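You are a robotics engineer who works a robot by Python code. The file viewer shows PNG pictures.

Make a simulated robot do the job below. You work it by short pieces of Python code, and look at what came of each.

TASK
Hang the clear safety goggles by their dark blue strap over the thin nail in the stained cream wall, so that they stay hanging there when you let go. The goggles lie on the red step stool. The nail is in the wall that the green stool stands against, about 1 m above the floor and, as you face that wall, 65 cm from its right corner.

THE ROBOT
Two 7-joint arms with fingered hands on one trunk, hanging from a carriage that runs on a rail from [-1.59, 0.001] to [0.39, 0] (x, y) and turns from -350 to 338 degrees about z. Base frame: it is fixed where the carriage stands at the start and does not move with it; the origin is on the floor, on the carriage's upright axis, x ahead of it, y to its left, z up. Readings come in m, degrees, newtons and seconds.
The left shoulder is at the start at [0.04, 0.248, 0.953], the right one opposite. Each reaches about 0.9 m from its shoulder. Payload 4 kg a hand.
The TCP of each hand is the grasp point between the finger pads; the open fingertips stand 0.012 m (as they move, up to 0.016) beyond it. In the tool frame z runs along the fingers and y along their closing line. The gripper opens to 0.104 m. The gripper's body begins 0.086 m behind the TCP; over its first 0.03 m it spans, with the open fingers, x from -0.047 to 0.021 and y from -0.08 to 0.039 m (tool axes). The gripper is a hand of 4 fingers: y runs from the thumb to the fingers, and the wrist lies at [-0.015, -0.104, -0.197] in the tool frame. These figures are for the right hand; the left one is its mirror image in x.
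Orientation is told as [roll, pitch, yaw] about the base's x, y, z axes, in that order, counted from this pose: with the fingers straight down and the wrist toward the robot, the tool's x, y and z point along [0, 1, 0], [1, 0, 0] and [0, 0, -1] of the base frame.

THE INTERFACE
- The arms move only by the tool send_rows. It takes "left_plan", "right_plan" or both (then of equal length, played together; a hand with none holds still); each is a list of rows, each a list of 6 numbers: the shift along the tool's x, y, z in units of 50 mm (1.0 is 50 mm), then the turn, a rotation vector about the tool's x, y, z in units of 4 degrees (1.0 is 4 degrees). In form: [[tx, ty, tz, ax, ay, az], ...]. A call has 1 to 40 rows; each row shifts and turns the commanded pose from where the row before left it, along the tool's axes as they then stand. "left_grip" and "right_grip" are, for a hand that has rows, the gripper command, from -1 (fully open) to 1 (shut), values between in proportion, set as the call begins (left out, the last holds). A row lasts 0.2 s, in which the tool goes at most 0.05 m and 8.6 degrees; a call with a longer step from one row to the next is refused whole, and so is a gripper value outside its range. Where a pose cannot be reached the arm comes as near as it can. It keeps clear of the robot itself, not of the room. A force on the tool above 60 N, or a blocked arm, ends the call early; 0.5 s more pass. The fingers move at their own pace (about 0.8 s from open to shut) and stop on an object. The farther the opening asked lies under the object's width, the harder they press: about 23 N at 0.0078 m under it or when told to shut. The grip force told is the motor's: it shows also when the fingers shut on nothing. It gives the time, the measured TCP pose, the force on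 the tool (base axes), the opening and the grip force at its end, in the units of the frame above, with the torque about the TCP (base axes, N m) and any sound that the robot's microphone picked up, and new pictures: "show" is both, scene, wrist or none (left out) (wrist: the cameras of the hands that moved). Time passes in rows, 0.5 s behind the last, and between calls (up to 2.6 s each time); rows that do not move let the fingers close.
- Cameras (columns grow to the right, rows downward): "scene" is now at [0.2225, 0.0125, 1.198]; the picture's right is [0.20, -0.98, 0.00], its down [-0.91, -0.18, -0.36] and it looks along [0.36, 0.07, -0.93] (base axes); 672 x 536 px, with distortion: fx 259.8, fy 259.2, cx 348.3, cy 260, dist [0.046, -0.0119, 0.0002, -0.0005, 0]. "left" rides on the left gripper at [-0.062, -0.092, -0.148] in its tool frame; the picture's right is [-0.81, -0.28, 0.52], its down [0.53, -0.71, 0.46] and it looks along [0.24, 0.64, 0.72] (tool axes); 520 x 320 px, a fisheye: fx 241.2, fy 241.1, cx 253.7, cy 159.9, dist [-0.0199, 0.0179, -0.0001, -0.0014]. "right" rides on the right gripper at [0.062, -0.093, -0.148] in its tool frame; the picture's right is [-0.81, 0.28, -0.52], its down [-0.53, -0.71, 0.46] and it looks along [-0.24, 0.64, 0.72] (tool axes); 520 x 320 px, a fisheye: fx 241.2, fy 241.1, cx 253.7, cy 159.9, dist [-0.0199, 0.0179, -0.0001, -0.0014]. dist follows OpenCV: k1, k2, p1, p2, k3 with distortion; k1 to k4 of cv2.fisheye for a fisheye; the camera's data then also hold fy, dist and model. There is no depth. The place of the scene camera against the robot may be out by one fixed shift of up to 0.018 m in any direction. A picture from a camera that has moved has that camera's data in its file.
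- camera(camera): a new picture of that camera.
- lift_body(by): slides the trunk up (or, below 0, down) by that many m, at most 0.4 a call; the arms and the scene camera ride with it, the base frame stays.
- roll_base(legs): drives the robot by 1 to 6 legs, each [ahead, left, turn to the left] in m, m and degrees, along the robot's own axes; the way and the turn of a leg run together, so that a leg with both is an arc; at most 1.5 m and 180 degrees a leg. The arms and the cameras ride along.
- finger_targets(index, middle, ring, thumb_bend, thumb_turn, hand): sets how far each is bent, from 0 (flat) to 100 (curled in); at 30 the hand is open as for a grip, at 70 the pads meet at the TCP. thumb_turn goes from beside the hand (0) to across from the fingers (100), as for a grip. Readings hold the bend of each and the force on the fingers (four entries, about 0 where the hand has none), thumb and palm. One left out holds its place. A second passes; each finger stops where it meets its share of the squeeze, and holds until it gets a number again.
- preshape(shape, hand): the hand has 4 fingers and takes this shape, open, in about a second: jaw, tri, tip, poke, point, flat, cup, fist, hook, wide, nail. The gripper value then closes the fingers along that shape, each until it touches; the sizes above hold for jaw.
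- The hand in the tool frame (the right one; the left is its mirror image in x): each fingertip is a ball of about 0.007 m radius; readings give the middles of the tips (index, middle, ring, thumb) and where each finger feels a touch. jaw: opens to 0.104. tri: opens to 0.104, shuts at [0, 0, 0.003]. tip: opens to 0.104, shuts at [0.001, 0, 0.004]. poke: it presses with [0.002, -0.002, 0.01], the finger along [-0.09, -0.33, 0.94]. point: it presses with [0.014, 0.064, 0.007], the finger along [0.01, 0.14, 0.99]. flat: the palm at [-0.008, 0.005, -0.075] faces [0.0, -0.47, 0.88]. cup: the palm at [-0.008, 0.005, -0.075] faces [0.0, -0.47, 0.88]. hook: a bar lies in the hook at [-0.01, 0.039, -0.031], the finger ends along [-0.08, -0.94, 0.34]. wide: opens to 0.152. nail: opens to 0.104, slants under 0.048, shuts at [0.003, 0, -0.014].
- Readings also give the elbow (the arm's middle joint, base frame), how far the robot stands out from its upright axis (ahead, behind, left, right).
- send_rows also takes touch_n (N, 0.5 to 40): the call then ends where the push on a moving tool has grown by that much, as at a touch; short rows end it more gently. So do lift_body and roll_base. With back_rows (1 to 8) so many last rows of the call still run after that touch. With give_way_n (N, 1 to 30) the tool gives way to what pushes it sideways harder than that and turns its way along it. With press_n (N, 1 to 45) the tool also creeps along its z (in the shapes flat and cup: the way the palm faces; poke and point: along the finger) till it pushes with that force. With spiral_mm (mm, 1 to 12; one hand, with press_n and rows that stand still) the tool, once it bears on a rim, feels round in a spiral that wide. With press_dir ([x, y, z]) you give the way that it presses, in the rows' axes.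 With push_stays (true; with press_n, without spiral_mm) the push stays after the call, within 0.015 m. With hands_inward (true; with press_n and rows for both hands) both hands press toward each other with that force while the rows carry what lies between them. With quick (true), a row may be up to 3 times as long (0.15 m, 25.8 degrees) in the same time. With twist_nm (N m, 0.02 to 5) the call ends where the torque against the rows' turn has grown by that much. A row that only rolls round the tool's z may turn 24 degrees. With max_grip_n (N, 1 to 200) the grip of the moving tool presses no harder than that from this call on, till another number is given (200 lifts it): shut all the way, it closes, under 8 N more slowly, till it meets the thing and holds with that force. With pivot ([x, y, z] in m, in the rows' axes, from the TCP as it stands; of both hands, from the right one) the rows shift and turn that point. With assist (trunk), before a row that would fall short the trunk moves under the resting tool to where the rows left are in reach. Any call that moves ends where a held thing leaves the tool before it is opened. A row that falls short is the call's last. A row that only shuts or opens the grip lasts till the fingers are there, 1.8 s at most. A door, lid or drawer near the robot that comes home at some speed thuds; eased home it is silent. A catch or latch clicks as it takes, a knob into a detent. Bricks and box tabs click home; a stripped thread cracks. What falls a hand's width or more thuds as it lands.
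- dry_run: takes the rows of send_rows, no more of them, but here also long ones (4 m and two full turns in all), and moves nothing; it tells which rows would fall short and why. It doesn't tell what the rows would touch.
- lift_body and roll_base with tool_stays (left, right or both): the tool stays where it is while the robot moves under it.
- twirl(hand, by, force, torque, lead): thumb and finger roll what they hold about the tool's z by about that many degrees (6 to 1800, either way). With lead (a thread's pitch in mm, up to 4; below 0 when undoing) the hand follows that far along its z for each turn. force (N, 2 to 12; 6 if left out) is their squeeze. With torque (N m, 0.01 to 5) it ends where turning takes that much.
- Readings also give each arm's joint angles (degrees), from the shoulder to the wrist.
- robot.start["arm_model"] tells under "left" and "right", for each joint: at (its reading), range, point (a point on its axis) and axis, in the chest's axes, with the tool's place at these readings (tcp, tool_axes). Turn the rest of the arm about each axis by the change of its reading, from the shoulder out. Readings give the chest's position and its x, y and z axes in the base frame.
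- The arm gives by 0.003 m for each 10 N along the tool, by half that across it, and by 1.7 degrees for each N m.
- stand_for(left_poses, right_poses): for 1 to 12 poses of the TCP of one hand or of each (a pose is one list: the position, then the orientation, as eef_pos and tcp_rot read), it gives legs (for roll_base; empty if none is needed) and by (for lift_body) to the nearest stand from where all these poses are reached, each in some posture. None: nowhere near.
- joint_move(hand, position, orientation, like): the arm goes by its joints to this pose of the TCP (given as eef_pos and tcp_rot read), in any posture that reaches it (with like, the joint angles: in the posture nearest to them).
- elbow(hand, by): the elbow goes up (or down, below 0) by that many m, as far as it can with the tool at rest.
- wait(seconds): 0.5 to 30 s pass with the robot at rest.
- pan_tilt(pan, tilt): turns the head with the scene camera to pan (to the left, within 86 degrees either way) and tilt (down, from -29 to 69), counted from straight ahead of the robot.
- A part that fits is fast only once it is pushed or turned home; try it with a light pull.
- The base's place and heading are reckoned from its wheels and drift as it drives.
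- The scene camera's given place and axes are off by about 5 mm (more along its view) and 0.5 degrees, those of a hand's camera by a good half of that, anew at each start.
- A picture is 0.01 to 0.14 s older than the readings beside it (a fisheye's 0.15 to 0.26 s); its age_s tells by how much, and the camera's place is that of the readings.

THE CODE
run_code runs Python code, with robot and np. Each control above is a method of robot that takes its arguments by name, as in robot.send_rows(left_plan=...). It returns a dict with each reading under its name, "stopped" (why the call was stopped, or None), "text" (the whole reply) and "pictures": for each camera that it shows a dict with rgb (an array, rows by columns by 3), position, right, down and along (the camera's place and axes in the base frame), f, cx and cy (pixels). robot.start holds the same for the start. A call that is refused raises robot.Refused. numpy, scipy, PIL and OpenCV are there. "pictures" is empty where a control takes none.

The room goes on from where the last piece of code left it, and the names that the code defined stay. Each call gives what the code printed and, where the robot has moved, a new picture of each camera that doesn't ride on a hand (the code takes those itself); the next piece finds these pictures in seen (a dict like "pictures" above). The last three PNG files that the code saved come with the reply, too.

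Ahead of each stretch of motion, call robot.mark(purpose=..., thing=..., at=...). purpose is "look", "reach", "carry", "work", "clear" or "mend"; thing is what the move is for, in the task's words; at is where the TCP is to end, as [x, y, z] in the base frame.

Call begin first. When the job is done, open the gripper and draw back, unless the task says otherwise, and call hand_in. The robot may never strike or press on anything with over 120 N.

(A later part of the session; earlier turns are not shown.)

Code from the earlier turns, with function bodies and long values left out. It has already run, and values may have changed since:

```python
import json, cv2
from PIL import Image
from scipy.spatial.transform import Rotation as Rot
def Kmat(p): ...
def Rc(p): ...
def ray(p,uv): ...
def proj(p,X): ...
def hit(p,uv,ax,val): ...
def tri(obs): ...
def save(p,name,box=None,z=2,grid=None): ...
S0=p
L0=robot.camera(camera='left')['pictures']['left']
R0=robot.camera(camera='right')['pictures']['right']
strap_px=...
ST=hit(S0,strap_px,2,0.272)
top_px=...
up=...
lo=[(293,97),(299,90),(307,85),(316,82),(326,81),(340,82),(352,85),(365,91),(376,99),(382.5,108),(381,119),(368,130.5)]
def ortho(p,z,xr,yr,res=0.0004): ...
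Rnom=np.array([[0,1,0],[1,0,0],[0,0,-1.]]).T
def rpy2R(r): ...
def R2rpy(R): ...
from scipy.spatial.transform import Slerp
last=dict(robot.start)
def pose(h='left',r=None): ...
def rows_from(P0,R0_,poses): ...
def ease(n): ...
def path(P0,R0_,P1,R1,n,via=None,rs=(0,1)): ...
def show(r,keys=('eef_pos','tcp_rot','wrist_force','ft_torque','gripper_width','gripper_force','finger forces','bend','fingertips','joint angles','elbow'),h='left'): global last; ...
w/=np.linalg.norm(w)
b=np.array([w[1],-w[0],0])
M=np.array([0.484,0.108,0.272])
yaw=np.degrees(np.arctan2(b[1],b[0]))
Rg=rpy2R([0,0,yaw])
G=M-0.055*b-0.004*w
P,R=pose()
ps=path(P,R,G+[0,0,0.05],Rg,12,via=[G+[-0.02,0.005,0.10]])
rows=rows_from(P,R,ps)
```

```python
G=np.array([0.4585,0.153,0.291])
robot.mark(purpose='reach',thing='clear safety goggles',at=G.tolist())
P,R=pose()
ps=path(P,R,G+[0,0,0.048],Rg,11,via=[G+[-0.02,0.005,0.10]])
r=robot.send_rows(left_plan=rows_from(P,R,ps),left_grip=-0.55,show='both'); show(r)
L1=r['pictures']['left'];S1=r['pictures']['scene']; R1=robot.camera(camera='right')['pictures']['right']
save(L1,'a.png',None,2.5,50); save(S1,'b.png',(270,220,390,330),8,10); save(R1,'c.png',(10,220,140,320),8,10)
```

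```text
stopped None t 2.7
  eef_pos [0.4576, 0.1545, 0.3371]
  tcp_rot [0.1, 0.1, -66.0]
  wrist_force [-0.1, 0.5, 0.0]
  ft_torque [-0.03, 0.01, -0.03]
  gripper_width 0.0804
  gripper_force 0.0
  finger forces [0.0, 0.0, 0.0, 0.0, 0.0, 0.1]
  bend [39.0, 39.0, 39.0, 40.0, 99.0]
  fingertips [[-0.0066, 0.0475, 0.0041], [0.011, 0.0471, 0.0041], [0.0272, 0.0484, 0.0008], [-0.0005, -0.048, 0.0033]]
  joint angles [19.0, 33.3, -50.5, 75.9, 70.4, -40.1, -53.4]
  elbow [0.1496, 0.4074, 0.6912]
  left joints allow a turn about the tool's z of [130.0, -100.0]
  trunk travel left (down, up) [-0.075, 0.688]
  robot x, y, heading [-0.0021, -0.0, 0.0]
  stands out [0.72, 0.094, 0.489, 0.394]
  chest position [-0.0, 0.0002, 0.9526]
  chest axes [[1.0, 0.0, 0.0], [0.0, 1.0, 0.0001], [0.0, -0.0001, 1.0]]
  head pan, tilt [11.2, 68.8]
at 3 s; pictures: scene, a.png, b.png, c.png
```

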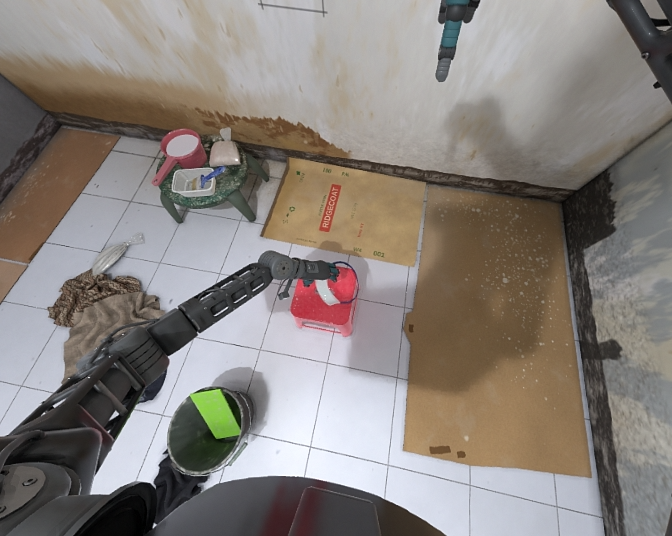

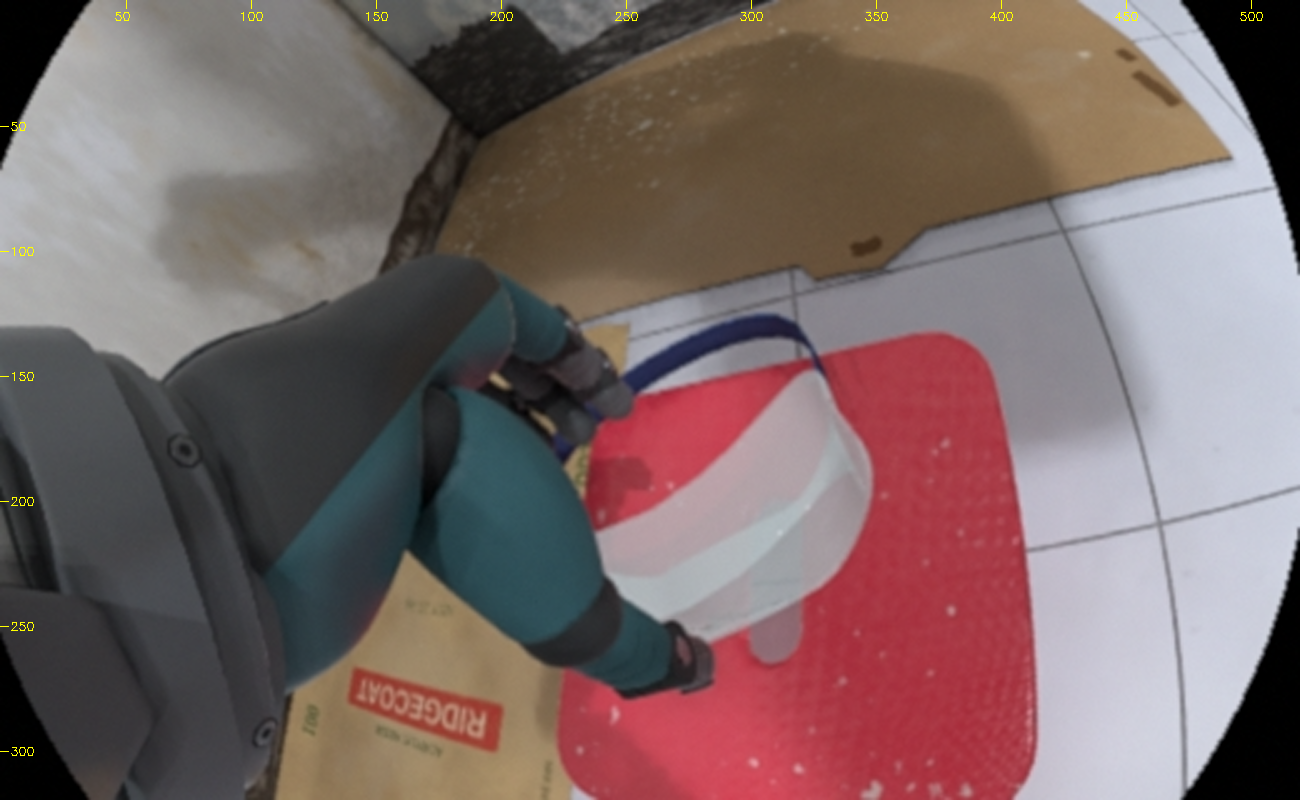

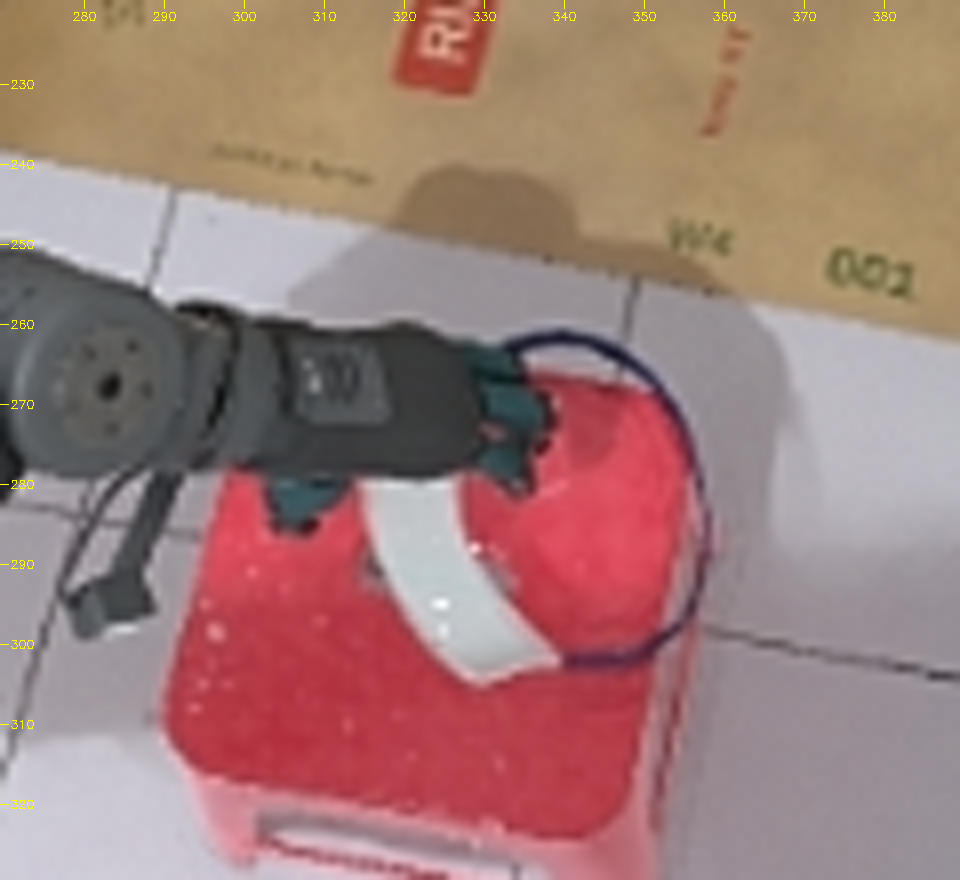

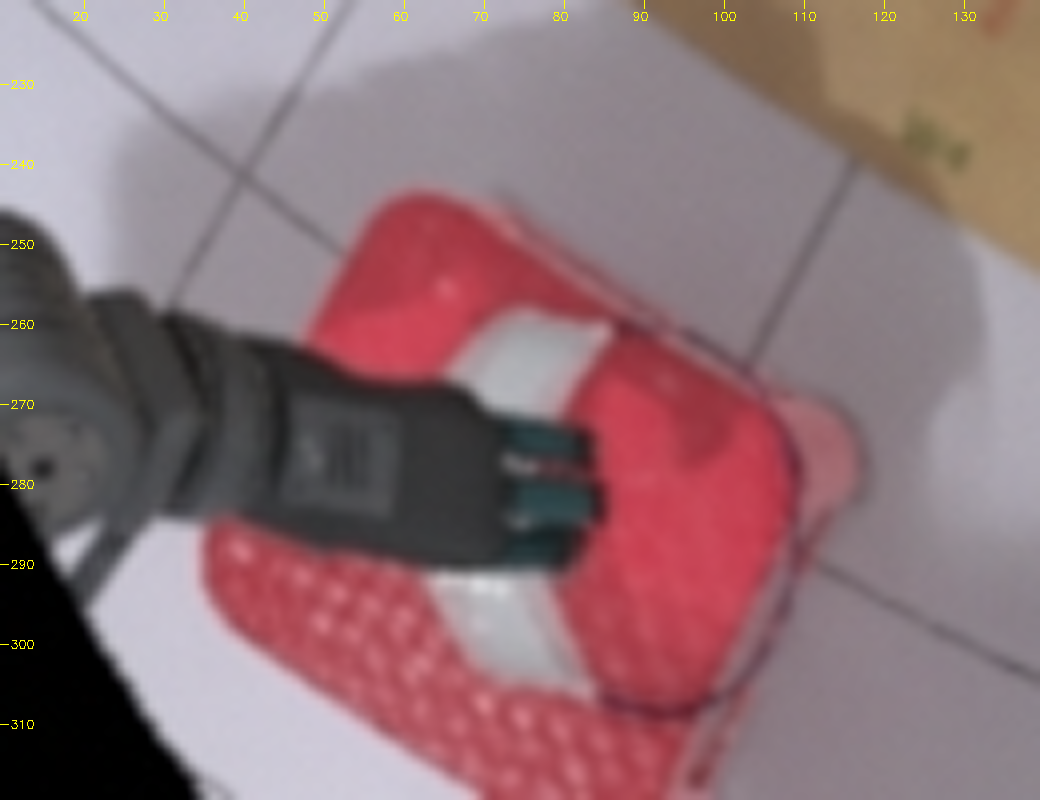

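```python
def wb(X): X=np.atleast_2d(X)-M; return np.c_[X@w,X@b,X[:,2]+M[2]]
save(L1,'a.png',(215,115,365,275),6,10)
backL1=[(241,212.5),(255,207),(270,197.5),(285,186),(300,171),(312,157),(320,149.5)]
frontL1=[(268,244),(285,236),(300,226),(315,210),(328,194)]
backL0=[(298,107),(310,112),(325,114.8),(340,115.7),(352,117),(360,120)]
frontL0=[(288,134),(300,137),(315,139.5),(330,142)]
backR0=[(85,262),(80,270),(76.5,278),(76.5,286),(79,296),(83,304)]
frontR0=[(70,260),(64,268),(61,278),(61.5,288),(65,297),(70,303)]
print('R0 back',wb(hit(R0,backR0,2,0.3)));print('R0 front',wb(hit(R0,frontR0,2,0.3)))
for z in (0.295,0.305,0.312):
    print(z);print('L1 back',wb(hit(L1,backL1,2,z))[:,:2].T);print('L0 back',wb(hit(L0,backL0,2,z))[:,:2].T);print('L1 front',wb(hit(L1,frontL1,2,z))[:,:2].T);print('L0 front',wb(hit(L0,frontL0,2,z))[:,:2].T)
print(wb(G))
```

```text
R0 back [[ 0.0691  0.0008  0.3   ]
 [ 0.0406 -0.0141  0.3   ]
 [ 0.0131 -0.0242  0.3   ]
 [-0.0124 -0.0231  0.3   ]
 [-0.043  -0.0139  0.3   ]
 [-0.0666 -0.0004  0.3   ]]
R0 front [[ 0.0664 -0.0504  0.3   ]
 [ 0.0372 -0.0685  0.3   ]
 [ 0.0037 -0.0764  0.3   ]
 [-0.0276 -0.073   0.3   ]
 [-0.0541 -0.0603  0.3   ]
 [-0.0703 -0.0433  0.3   ]]
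0.295
L1 back [[ 0.0305  0.014  -0.004  -0.0221 -0.0415 -0.0581 -0.0685]
 [-0.0244 -0.027  -0.0263 -0.0239 -0.0183 -0.0121 -0.0097]]
L0 back [[ 0.0226 -0.0018 -0.026  -0.0467 -0.0631 -0.0755]
 [-0.0274 -0.0273 -0.0221 -0.0143 -0.009  -0.0084]]
L1 front [[ 0.0136 -0.0041 -0.02   -0.0378 -0.0542]
 [-0.0682 -0.0688 -0.0672 -0.061  -0.0541]]
L0 front [[ 0.0048 -0.0154 -0.0376 -0.0584]
 [-0.072  -0.0675 -0.0607 -0.0542]]
0.305
L1 back [[ 0.0254  0.0097 -0.0073 -0.0245 -0.0428 -0.0585 -0.0684]
 [-0.0307 -0.0332 -0.0325 -0.0302 -0.0249 -0.019  -0.0168]]
L0 back [[ 0.0132 -0.0102 -0.0335 -0.0534 -0.0691 -0.081 ]
 [-0.032  -0.0319 -0.0269 -0.0194 -0.0143 -0.0138]]
L1 front [[ 0.0094 -0.0074 -0.0225 -0.0393 -0.0549]
 [-0.0722 -0.0728 -0.0712 -0.0653 -0.0588]]
L0 front [[-0.004  -0.0233 -0.0446 -0.0645]
 [-0.0748 -0.0706 -0.064  -0.0578]]
0.312
L1 back [[ 0.0218  0.0068 -0.0096 -0.0261 -0.0437 -0.0589 -0.0683]
 [-0.0351 -0.0374 -0.0368 -0.0346 -0.0295 -0.0238 -0.0217]]
L0 back [[ 0.0066 -0.0161 -0.0387 -0.058  -0.0733 -0.0849]
 [-0.0353 -0.0352 -0.0303 -0.023  -0.0181 -0.0175]]
L1 front [[ 0.0064 -0.0097 -0.0242 -0.0404 -0.0553]
 [-0.075  -0.0755 -0.074  -0.0683 -0.0621]]
L0 front [[-0.0101 -0.0288 -0.0495 -0.0689]
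 [-0.0768 -0.0727 -0.0663 -0.0603]]
[[-0.0052 -0.0515  0.291 ]]
at 3 s; pictures: a.png
```

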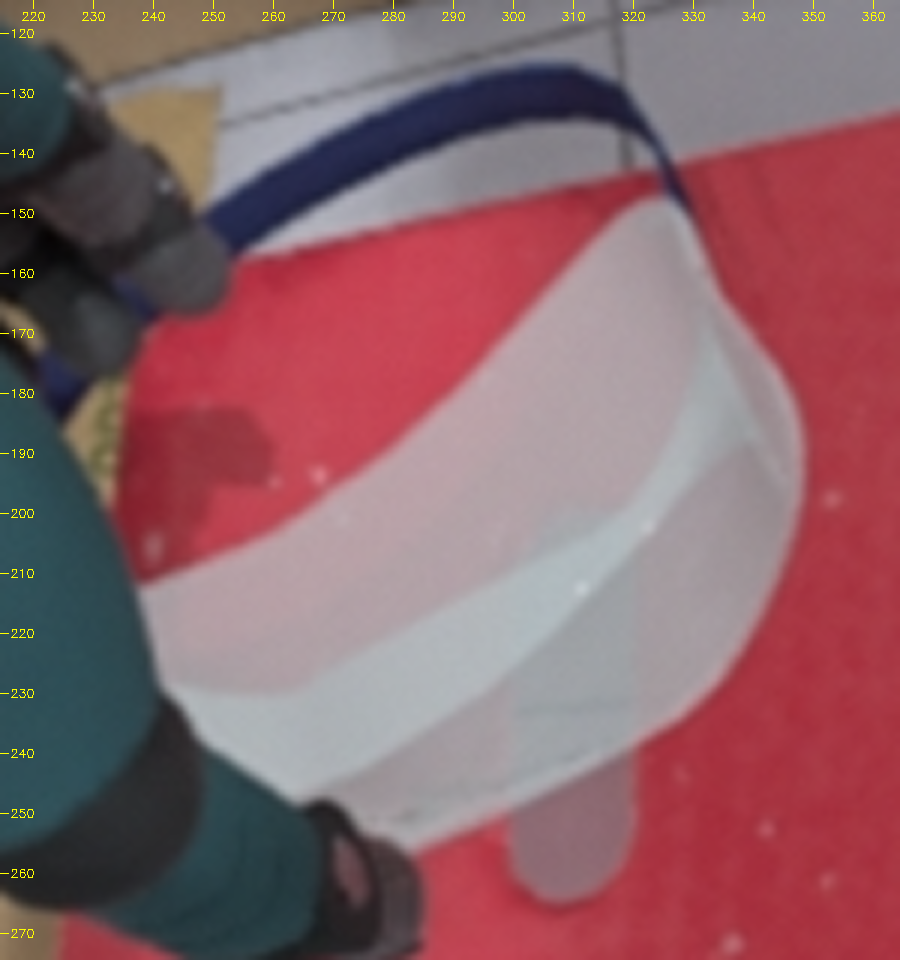

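```python
G=M-0.0505*b-0.005*w; G[2]=0.2885
robot.mark(purpose='reach',thing='clear safety goggles',at=G.tolist())
P,R=pose()
r=robot.send_rows(left_plan=rows_from(P,R,path(P,R,G,Rg,5))); show(r,('eef_pos','wrist_force'))
r=robot.send_rows(left_plan=[[0]*6],left_grip=1,max_grip_n=10,show='both'); show(r)
L2=r['pictures']['left'];S2=r['pictures']['scene']
save(L2,'a.png',None,2.5,50); save(S2,'b.png',(270,220,390,330),8,10)
```

```text
stopped None t 4.2
  eef_pos [0.4599, 0.1512, 0.2896]
  wrist_force [0.9, 0.9, -0.4]
  left joints allow a turn about the tool's z of [60.0, -80.0]
  trunk travel left (down, up) [-0.075, 0.688]
  robot x, y, heading [-0.0021, -0.0, 0.0]
  stands out [0.72, 0.094, 0.455, 0.394]
  chest position [0.0001, 0.0002, 0.9526]
  chest axes [[1.0, 0.0, 0.0001], [0.0, 1.0, 0.0], [-0.0001, 0.0, 1.0]]
  head pan, tilt [11.2, 68.8]
stopped None t 6.1
  eef_pos [0.4597, 0.1509, 0.2897]
  tcp_rot [-0.1, -0.1, -66.5]
  wrist_force [0.0, -0.7, 0.0]
  ft_torque [0.0, -0.03, -0.01]
  gripper_width 0.0396
  gripper_force 0.1
  finger forces [0.8, 0.0, 0.1, 0.0, 0.8, 0.1]
  bend [56.0, 60.0, 53.0, 51.0, 100.0]
  fingertips [[-0.0061, 0.0245, 0.0039], [0.0117, 0.0193, 0.0041], [0.026, 0.0302, 0.0], [-0.0004, -0.0347, 0.0027]]
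  joint angles [19.8, 26.9, -50.2, 63.2, 75.6, -37.6, -64.8]
  elbow [0.1602, 0.3729, 0.6774]
  left joints allow a turn about the tool's z of [60.0, -80.0]
  trunk travel left (down, up) [-0.075, 0.688]
  robot x, y, heading [-0.0021, -0.0, 0.0]
  stands out [0.72, 0.094, 0.456, 0.394]
  chest position [0.0001, 0.0001, 0.9526]
  chest axes [[1.0, 0.0, 0.0], [0.0, 1.0, 0.0], [0.0, 0.0, 1.0]]
  head pan, tilt [11.2, 68.8]
at 6 s; pictures: scene, a.png, b.png
```

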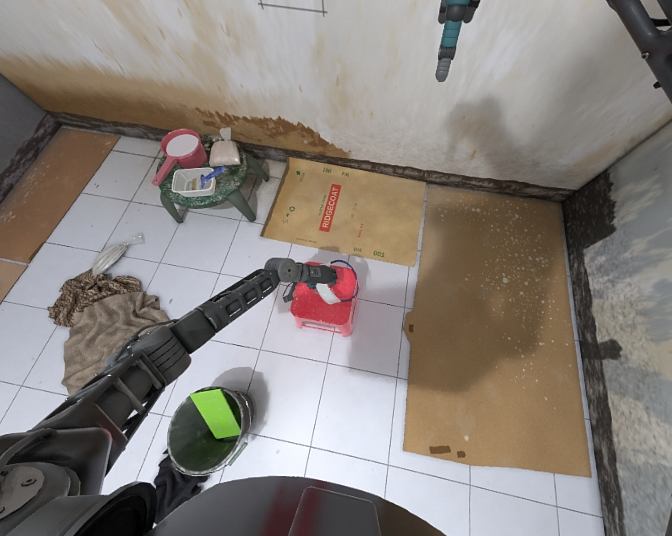

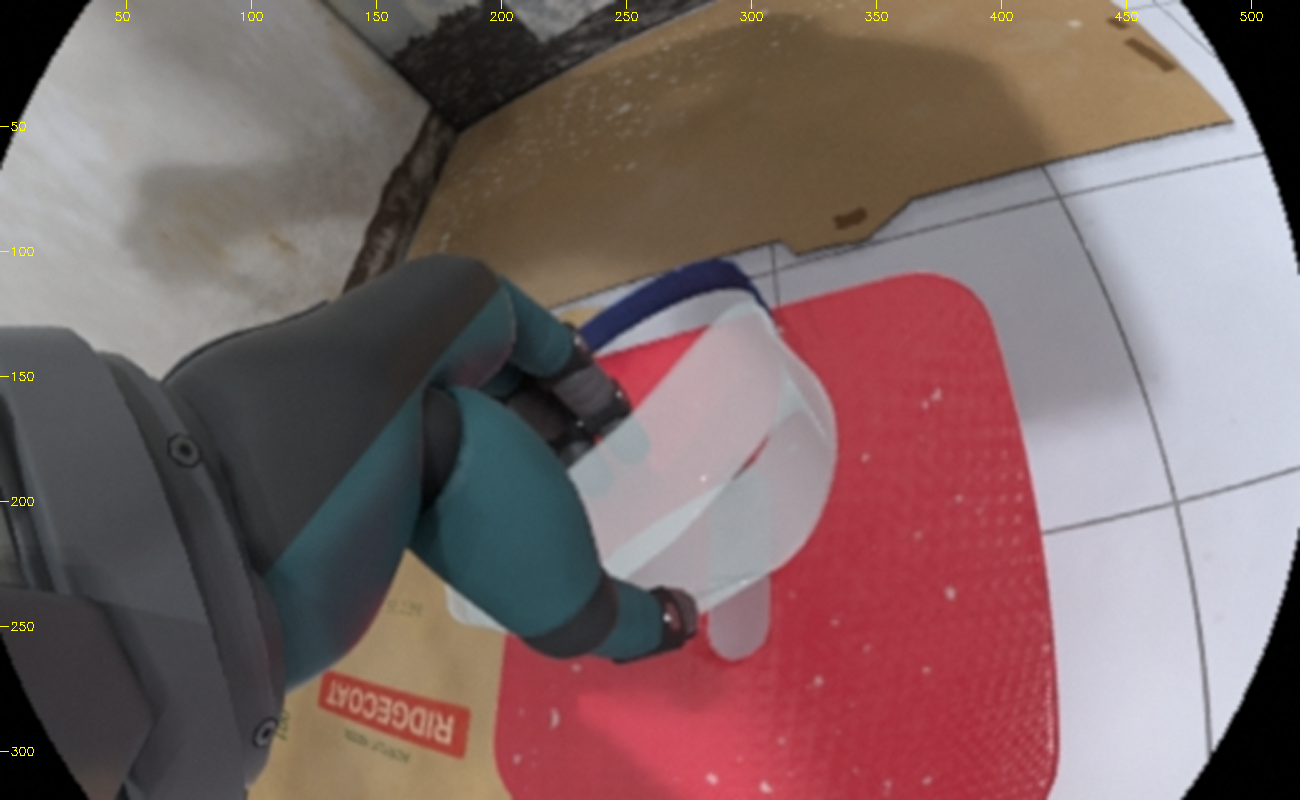

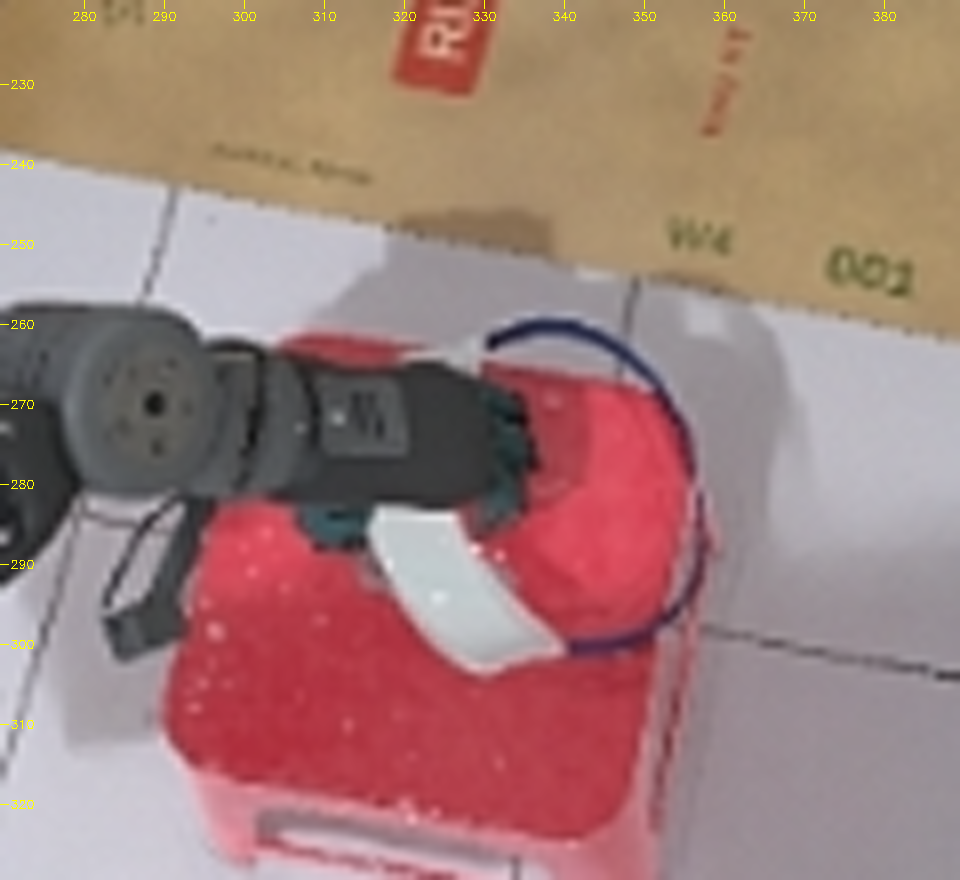

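```python
print(r['text'])
r2=robot.camera(camera='left'); print(r2['text']); L3=r2['pictures']['left']
R3=robot.camera(camera='right')['pictures']['right']
save(L3,'a.png',(170,80,360,280),5,10); save(R3,'c.png',(10,220,140,320),8,10)
```

```text
time_s: 6.1
left_eef_pos: [0.4597, 0.1509, 0.2897]
left_tcp_rot: [-0.1, -0.1, -66.5]
left_wrist_force: [0.0, -0.7, 0.0]
left_mean force: [-0.1, 0.02, 0.17]
left_ft_torque: [0.0, -0.03, -0.01]
left_gripper_width: 0.0396
left_gripper_force: 0.1
left_shape: jaw
left_bend: [56.0, 60.0, 53.0, 51.0, 100.0]
left_finger forces: [0.8, 0.0, 0.1, 0.0, 0.8, 0.1]
left_fingertips: [[-0.0061, 0.0245, 0.0039], [0.0117, 0.0193, 0.0041], [0.026, 0.0302, 0.0], [-0.0004, -0.0347, 0.0027]]
left_touch: [[-0.0072, 0.0184, 0.0042], -, -, [0.0006, -0.0273, 0.0033]]
left_joint angles: [19.8, 26.9, -50.2, 63.2, 75.6, -37.6, -64.8]
left_elbow: [0.1602, 0.3729, 0.6774]
right_eef_pos: [0.6435, -0.0413, 0.9812]
right_tcp_rot: [0.0, 0.0, 0.0]
right_wrist_force: [0.3, 0.6, 0.1]
right_mean force: [0.01, -0.09, -0.21]
right_ft_torque: [0.03, 0.02, 0.0]
right_gripper_width: 0.1037
right_gripper_force: 0.1
right_shape: jaw
right_bend: [30.0, 30.0, 30.0, 30.0, 97.0]
right_finger forces: [0.0, 0.1, 0.1, 0.1, 0.0, 0.1]
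right_fingertips: [[0.0059, 0.0575, 0.0028], [-0.0114, 0.059, 0.0046], [-0.0285, 0.059, 0.0], [0.0003, -0.0588, 0.0019]]
right_joint angles: [102.4, 16.9, -71.6, 72.9, -115.6, 92.7, -128.4]
right_elbow: [0.3492, -0.315, 1.0292]
left joints allow a turn about the tool's z of: [60.0, -80.0]
trunk travel left (down, up): [-0.075, 0.688]
robot x, y, heading: [-0.0021, -0.0, 0.0]
stands out: [0.72, 0.094, 0.456, 0.394]
chest position: [0.0001, 0.0001, 0.9526]
chest axes: [[1.0, 0.0, 0.0], [0.0, 1.0, 0.0], [0.0, 0.0, 1.0]]
head pan, tilt: [11.2, 68.8]
taken
at 6 s; pictures: a.png, c.png
```

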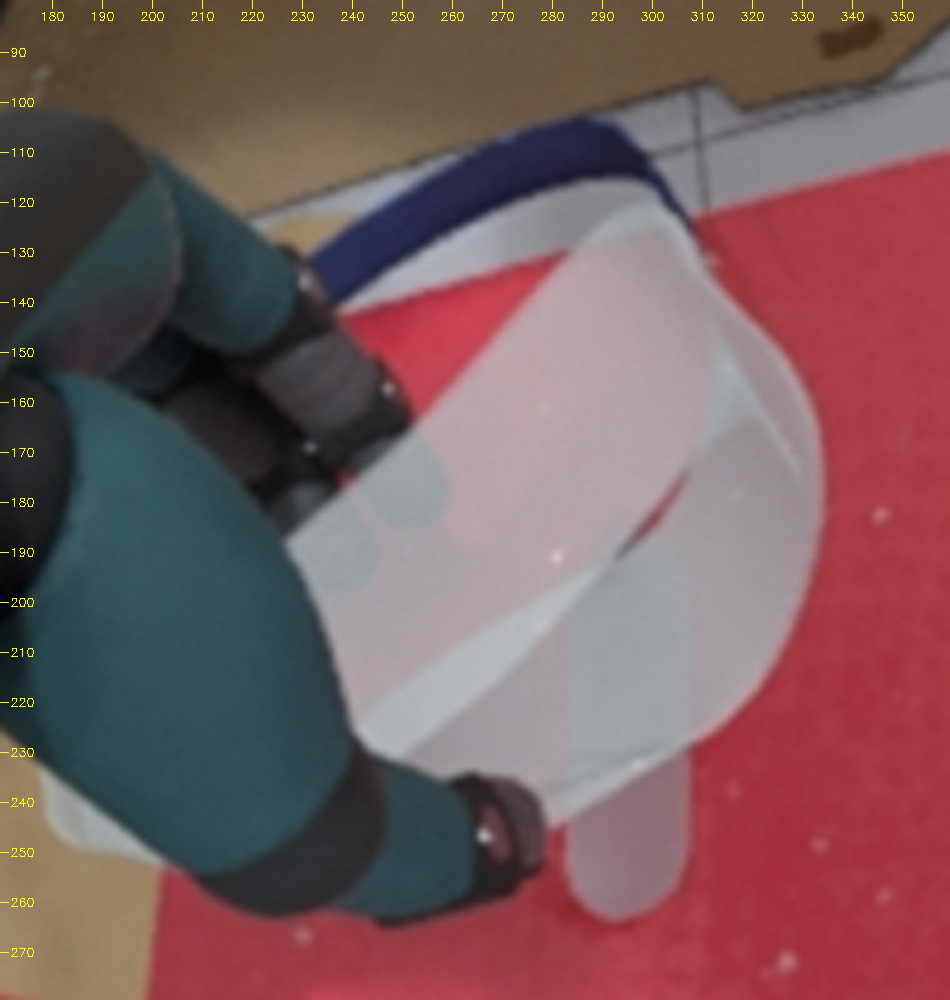

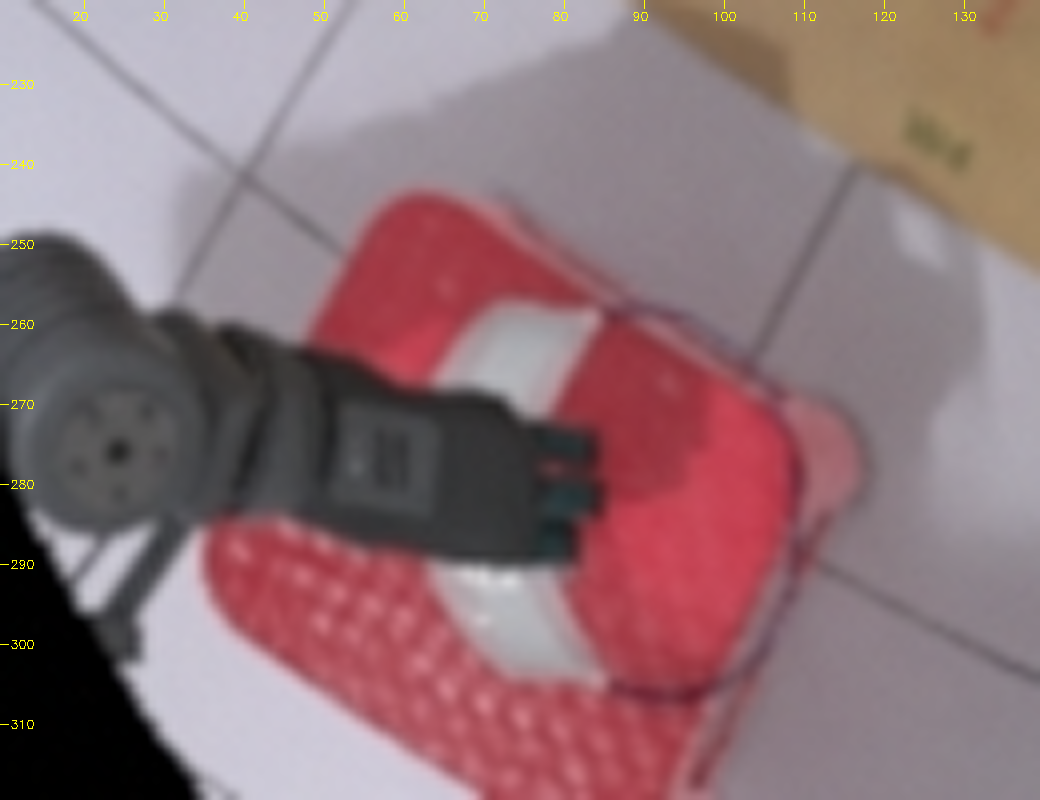

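```python
r=robot.wait(seconds=0.6); show(r,('eef_pos','mean force','gripper_width','gripper_force','finger forces','bend','fingertips','touch'))
L3=robot.camera(camera='left')['pictures']['left']
save(L3,'a.png',(170,80,360,280),5,10)
```

```text
stopped None t 6.7
  eef_pos [0.4596, 0.1511, 0.2897]
  mean force [-0.18, 0.21, 0.22]
  gripper_width 0.0363
  gripper_force 7.2
  finger forces [4.1, 1.9, 0.0, 0.0, 6.3, 0.0]
  bend [57.0, 61.0, 54.0, 54.0, 100.0]
  fingertips [[-0.006, 0.0246, 0.0045], [0.0108, 0.0199, 0.004], [0.0269, 0.0288, -0.0007], [0.0002, -0.0327, 0.0026]]
  touch [[-0.0081, 0.0201, 0.0053], [0.0133, 0.0143, 0.0027], None, [0.0005, -0.0263, 0.0029]]
  trunk travel left (down, up) [-0.075, 0.688]
  robot x, y, heading [-0.0021, -0.0, 0.0]
  stands out [0.72, 0.094, 0.456, 0.394]
  chest position [-0.0, 0.0002, 0.9526]
  chest axes [[1.0, 0.0, 0.0], [0.0, 1.0, 0.0001], [0.0, -0.0001, 1.0]]
  head pan, tilt [11.2, 68.8]
at 7 s; pictures: scene, a.png
```

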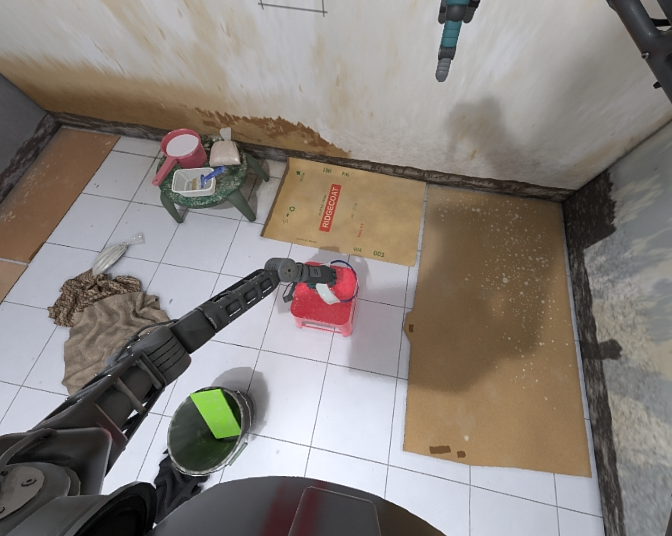

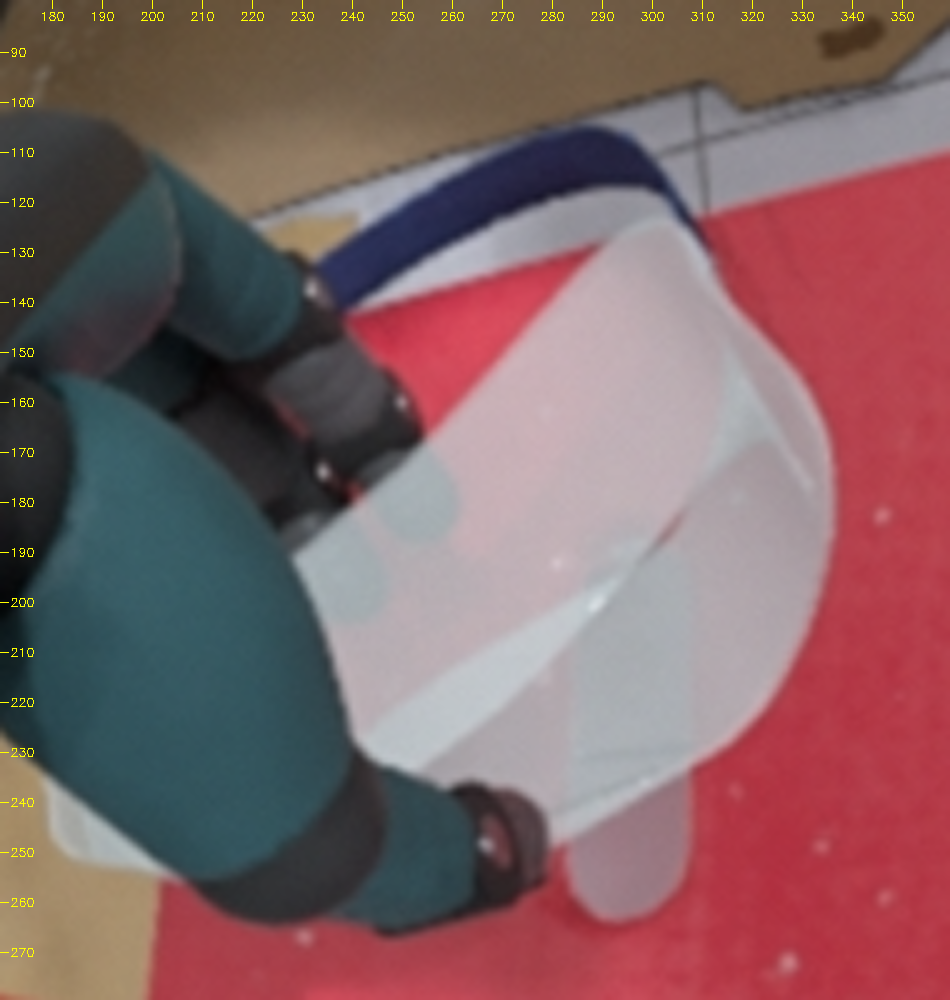

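```python
from scipy.optimize import least_squares
AM=robot.start['arm_model']
def fk(q,h='left'):
    m=AM[h]; T=np.eye(4); pts=[]
    for i in range(7):
        a=np.array(m['axis'][i]);a=a/np.linalg.norm(a); p0=np.array(m['point'][i])
        pts.append((T@np.r_[p0,1])[:3])
        Ri=Rot.from_rotvec(a*np.radians(q[i]-m['at'][i])).as_matrix(); Ti=np.eye(4);Ti[:3,:3]=Ri;Ti[:3,3]=p0-Ri@p0
        T=T@Ti
    return (T@np.r_[m['tcp'],1])[:3], T[:3,:3]@np.array(m['tool_axes']).T, pts
def ik(P,R,q0,h='left',wq=1e-4):
    rg=np.array(AM[h]['range']); q0=np.clip(q0,rg[:,0]+1,rg[:,1]-1)
    def f(q):
        p,Rq,_=fk(q,h); return np.r_[p-P,0.3*Rot.from_matrix(Rq@R.T).as_rotvec(),wq*np.radians(q-q0)*10]
    s=least_squares(f,q0,bounds=(rg[:,0],rg[:,1])); return s.x,np.linalg.norm(s.fun[:6])
def Rz(d): return Rot.from_euler('z',d,degrees=True).as_matrix()
print(fk(last['left_joint angles'])[0]+[0,0,.9526])
for hd in (-50,-60,-70,-80):
  for zc in (0.9526,):
    for P in ([0.98,-0.28,0.93],[1.10,-0.32,0.93],[1.21,-0.32,0.92]):
        Pc=Rz(-hd)@(np.array(P)-[0.385,0,zc]); Rr=Rz(-hd)@rpy2R([0,-80,0])
        q,e=ik(Pc,Rr,np.array([20,30,0,80,0,0,0.])); pts=fk(q)[2]
        print(hd,zc,P,np.round(q),round(e,4),'elbow',Rz(hd)@pts[3]+[0.385,0,zc])
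```

```text
[0.46   0.1507 0.2906]
-50 0.9526 [0.98, -0.28, 0.93] [  16.  -23.   -6.  110.   64.   40. -116.] 0.0 elbow [ 0.572  -0.0385  0.6745]
-50 0.9526 [1.1, -0.32, 0.93] [ 37.  12. -21.  88. -83. -64.  69.] 0.0 elbow [ 0.7837 -0.0008  0.716 ]
-50 0.9526 [1.21, -0.32, 0.92] [ 55. -23.  43.  67.   6.  27. -62.] 0.0 elbow [ 0.6889 -0.1432  0.7963]
-60 0.9526 [0.98, -0.28, 0.93] [  13.  -23.    4.  119.   64.   37. -118.] 0.0 elbow [ 0.5597 -0.0561  0.6673]
-60 0.9526 [1.1, -0.32, 0.93] [  34.  -23.   25.   99.   49.   26. -100.] 0.0 elbow [ 0.6163 -0.1334  0.7149]
-60 0.9526 [1.21, -0.32, 0.92] [ 54. -20.  51.  81.  -4.  20. -54.] 0.0 elbow [ 0.6734 -0.1837  0.7831]
-70 0.9526 [0.98, -0.28, 0.93] [  11.  -23.   14.  128.   67.   34. -120.] 0.0 elbow [ 0.5484 -0.0737  0.6618]
-70 0.9526 [1.1, -0.32, 0.93] [ 18.  20.   6. 109. -81. -60.  61.] 0.0 elbow [ 0.7823 -0.026   0.6728]
-70 0.9526 [1.21, -0.32, 0.92] [ 23.  31.   7.  91. -77. -56.  73.] 0.0 elbow [ 0.8401 -0.022   0.7115]
-80 0.9526 [0.98, -0.28, 0.93] [ -2.   9.  13. 136. -88. -62.  51.] 0.0 elbow [ 0.6952 -0.0068  0.6322]
-80 0.9526 [1.1, -0.32, 0.93] [  9.  17.  23. 117. -81. -54.  58.] 0.0 elbow [ 0.7556 -0.0517  0.6543]
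-80 0.9526 [1.21, -0.32, 0.92] [ 12.  29.  28.  99. -77. -49.  69.] 0.0 elbow [ 0.8185 -0.049   0.6874]
at 7 s; pictures: none, as the robot has not moved
```

```python
HD=-65; BX=0.385
Pw=np.array([1.06,-0.31,0.78]); Rw=rpy2R([0,-78,0])
Pc=Rz(-HD)@(Pw-[BX,0,0]); Rr=Rz(-HD)@Rw
zc=np.array([0,0,.9526])
qf,e=ik(Pc-zc,Rr,np.array([10,25,0,100,-80,-70,60.])); print(Pc,R2rpy(Rr),qf,e)
P,R=pose()
# position: straight up first, then a smooth arc; orientation turns once clear
N=26
ps=path(P,R,Pc,Rr,N,via=[P+[0,0,0.25],[0.55,0.35,0.68]],rs=(0.07,1))
q=np.array(last['left_joint angles'])
for i,(a,Ra) in enumerate(ps):
    q,e=ik(a-zc,Ra,q)
    if i%2==1: print(a,np.round(R2rpy(Ra)),np.round(q),round(e,4))
rows=rows_from(P,R,ps); A=np.array(rows); print(np.linalg.norm(A[:,:3],axis=1).max(),np.linalg.norm(A[:,3:],axis=1).max()*4)
print(robot.dry_run(left_plan=rows)['text'])
```

```text
[0.5662 0.4807 0.78  ] [ -0. -78.  65.] [  9.6774  21.0308 -10.0591  99.4318 -89.2033 -73.2979  81.2788] 2.7751363221682645e-06
[0.46   0.1519 0.3165] [ -0.  -0. -66.] [ 19.  30. -50.  70.  73. -39. -59.] 0.0
[0.4617 0.1558 0.3553] [  2.  -1. -64.] [ 17.  35. -49.  81.  67. -39. -48.] 0.0
[0.4661 0.1657 0.4032] [  8.  -5. -56.] [  9.  39. -41.  95.  49. -36. -31.] 0.0
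[0.4738 0.1837 0.4566] [ 15. -10. -47.] [ -3.  38. -29. 107.  29. -36. -17.] 0.0
[0.485  0.211  0.5118] [ 22. -18. -38.] [-13.  30. -16. 117.  11. -36.  -9.] 0.0
[0.4991 0.2466 0.5656] [ 28. -26. -28.] [-19.  19.  -7. 122.  -4. -33.  -6.] 0.0
[0.5146 0.2883 0.6154] [ 32. -36. -19.] [-20.   5.  -0. 124. -18. -27.  -4.] 0.0
[0.5298 0.3323 0.6595] [ 36. -46.  -9.] [-16. -11.   7. 123. -31. -17.  -3.] 0.0
[0.543  0.3749 0.6971] [ 36. -56.   2.] [ -8. -23.  15. 119. -68.  -8.  27.] 0.0001
[0.5531 0.4128 0.7278] [ 34. -65.  14.] [ -4. -10.  10. 114. -99. -27.  68.] 0.0
[0.5601 0.4435 0.7516] [ 26. -72.  29.] [   1.   -7.    9.  108. -107.  -38.   78.] 0.0
[0.5642 0.4662 0.7689] [ 14. -76.  47.] [   6.   -5.    9.  103. -111.  -45.   83.] 0.0
[0.5662 0.4807 0.78  ] [ -0. -78.  65.] [  10.   -4.   10.   99. -114.  -50.   87.] 0.0
0.669969356525204 8.082486669696815
every row is in reach
left fingertips at the last pose, as now bent (base frame): [[0.575, 0.487, 0.803], [0.559, 0.493, 0.798], [0.543, 0.498, 0.809], [0.564, 0.477, 0.747]]
at 7 s; pictures: scene
```

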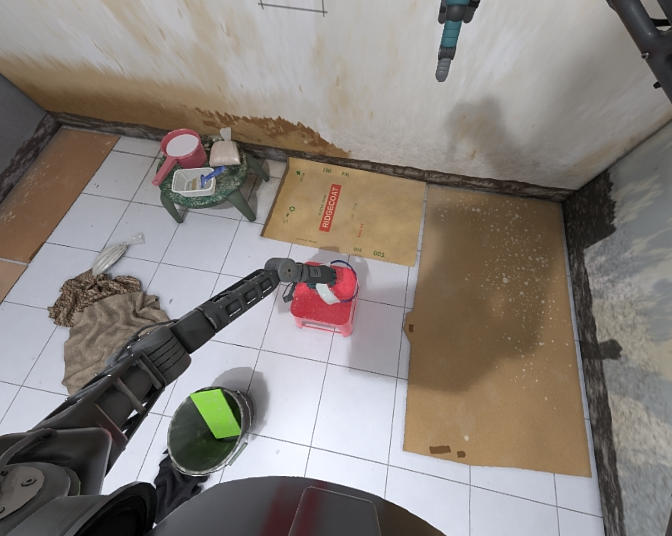

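```python
robot.mark(purpose='carry',thing='clear safety goggles',at=[1.2,-0.315,0.92])
P,R=pose()
r=robot.send_rows(left_plan=rows_from(P,R,path(P,R,P+[0,0.002,0.06],R,5)),show='both'); show(r,('eef_pos','tcp_rot','wrist_force','gripper_width','gripper_force','finger forces','bend','fingertips','touch','joint angles'))
L4=r['pictures']['left'];S4=r['pictures']['scene'];R4=robot.camera(camera='right')['pictures']['right'];r4=r
save(L4,'a.png',(170,80,360,280),5,10); save(S4,'b.png',(270,220,390,330),8,10); save(R4,'c.png',(10,220,140,320),8,10)
```

```text
stopped None t 8.2
  eef_pos [0.46, 0.1543, 0.3489]
  tcp_rot [-0.1, 0.0, -66.5]
  wrist_force [-0.4, 0.1, -1.0]
  gripper_width 0.0352
  gripper_force 10.0
  finger forces [5.8, 2.9, 0.7, 0.0, 9.6, 0.1]
  bend [57.0, 61.0, 56.0, 55.0, 100.0]
  fingertips [[-0.0051, 0.0243, 0.0038], [0.0108, 0.0199, 0.004], [0.0268, 0.0249, 0.0], [-0.0009, -0.0329, 0.0031]]
  touch [[-0.0076, 0.0194, 0.0042], [0.0133, 0.0141, 0.0045], [0.0296, 0.0199, 0.0003], [-0.0004, -0.0259, 0.0028]]
  joint angles [19.2, 34.1, -49.8, 77.9, 69.8, -41.7, -52.2]
  left joints allow a turn about the tool's z of [140.0, -110.0]
  trunk travel left (down, up) [-0.075, 0.688]
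  robot x, y, heading [-0.0021, -0.0, 0.0]
  stands out [0.72, 0.094, 0.494, 0.394]
  chest position [-0.0, 0.0001, 0.9526]
  chest axes [[1.0, 0.0, 0.0], [0.0, 1.0, 0.0], [0.0, 0.0, 1.0]]
  head pan, tilt [11.2, 68.8]
at 8 s; pictures: scene, a.png, b.png, c.png
```

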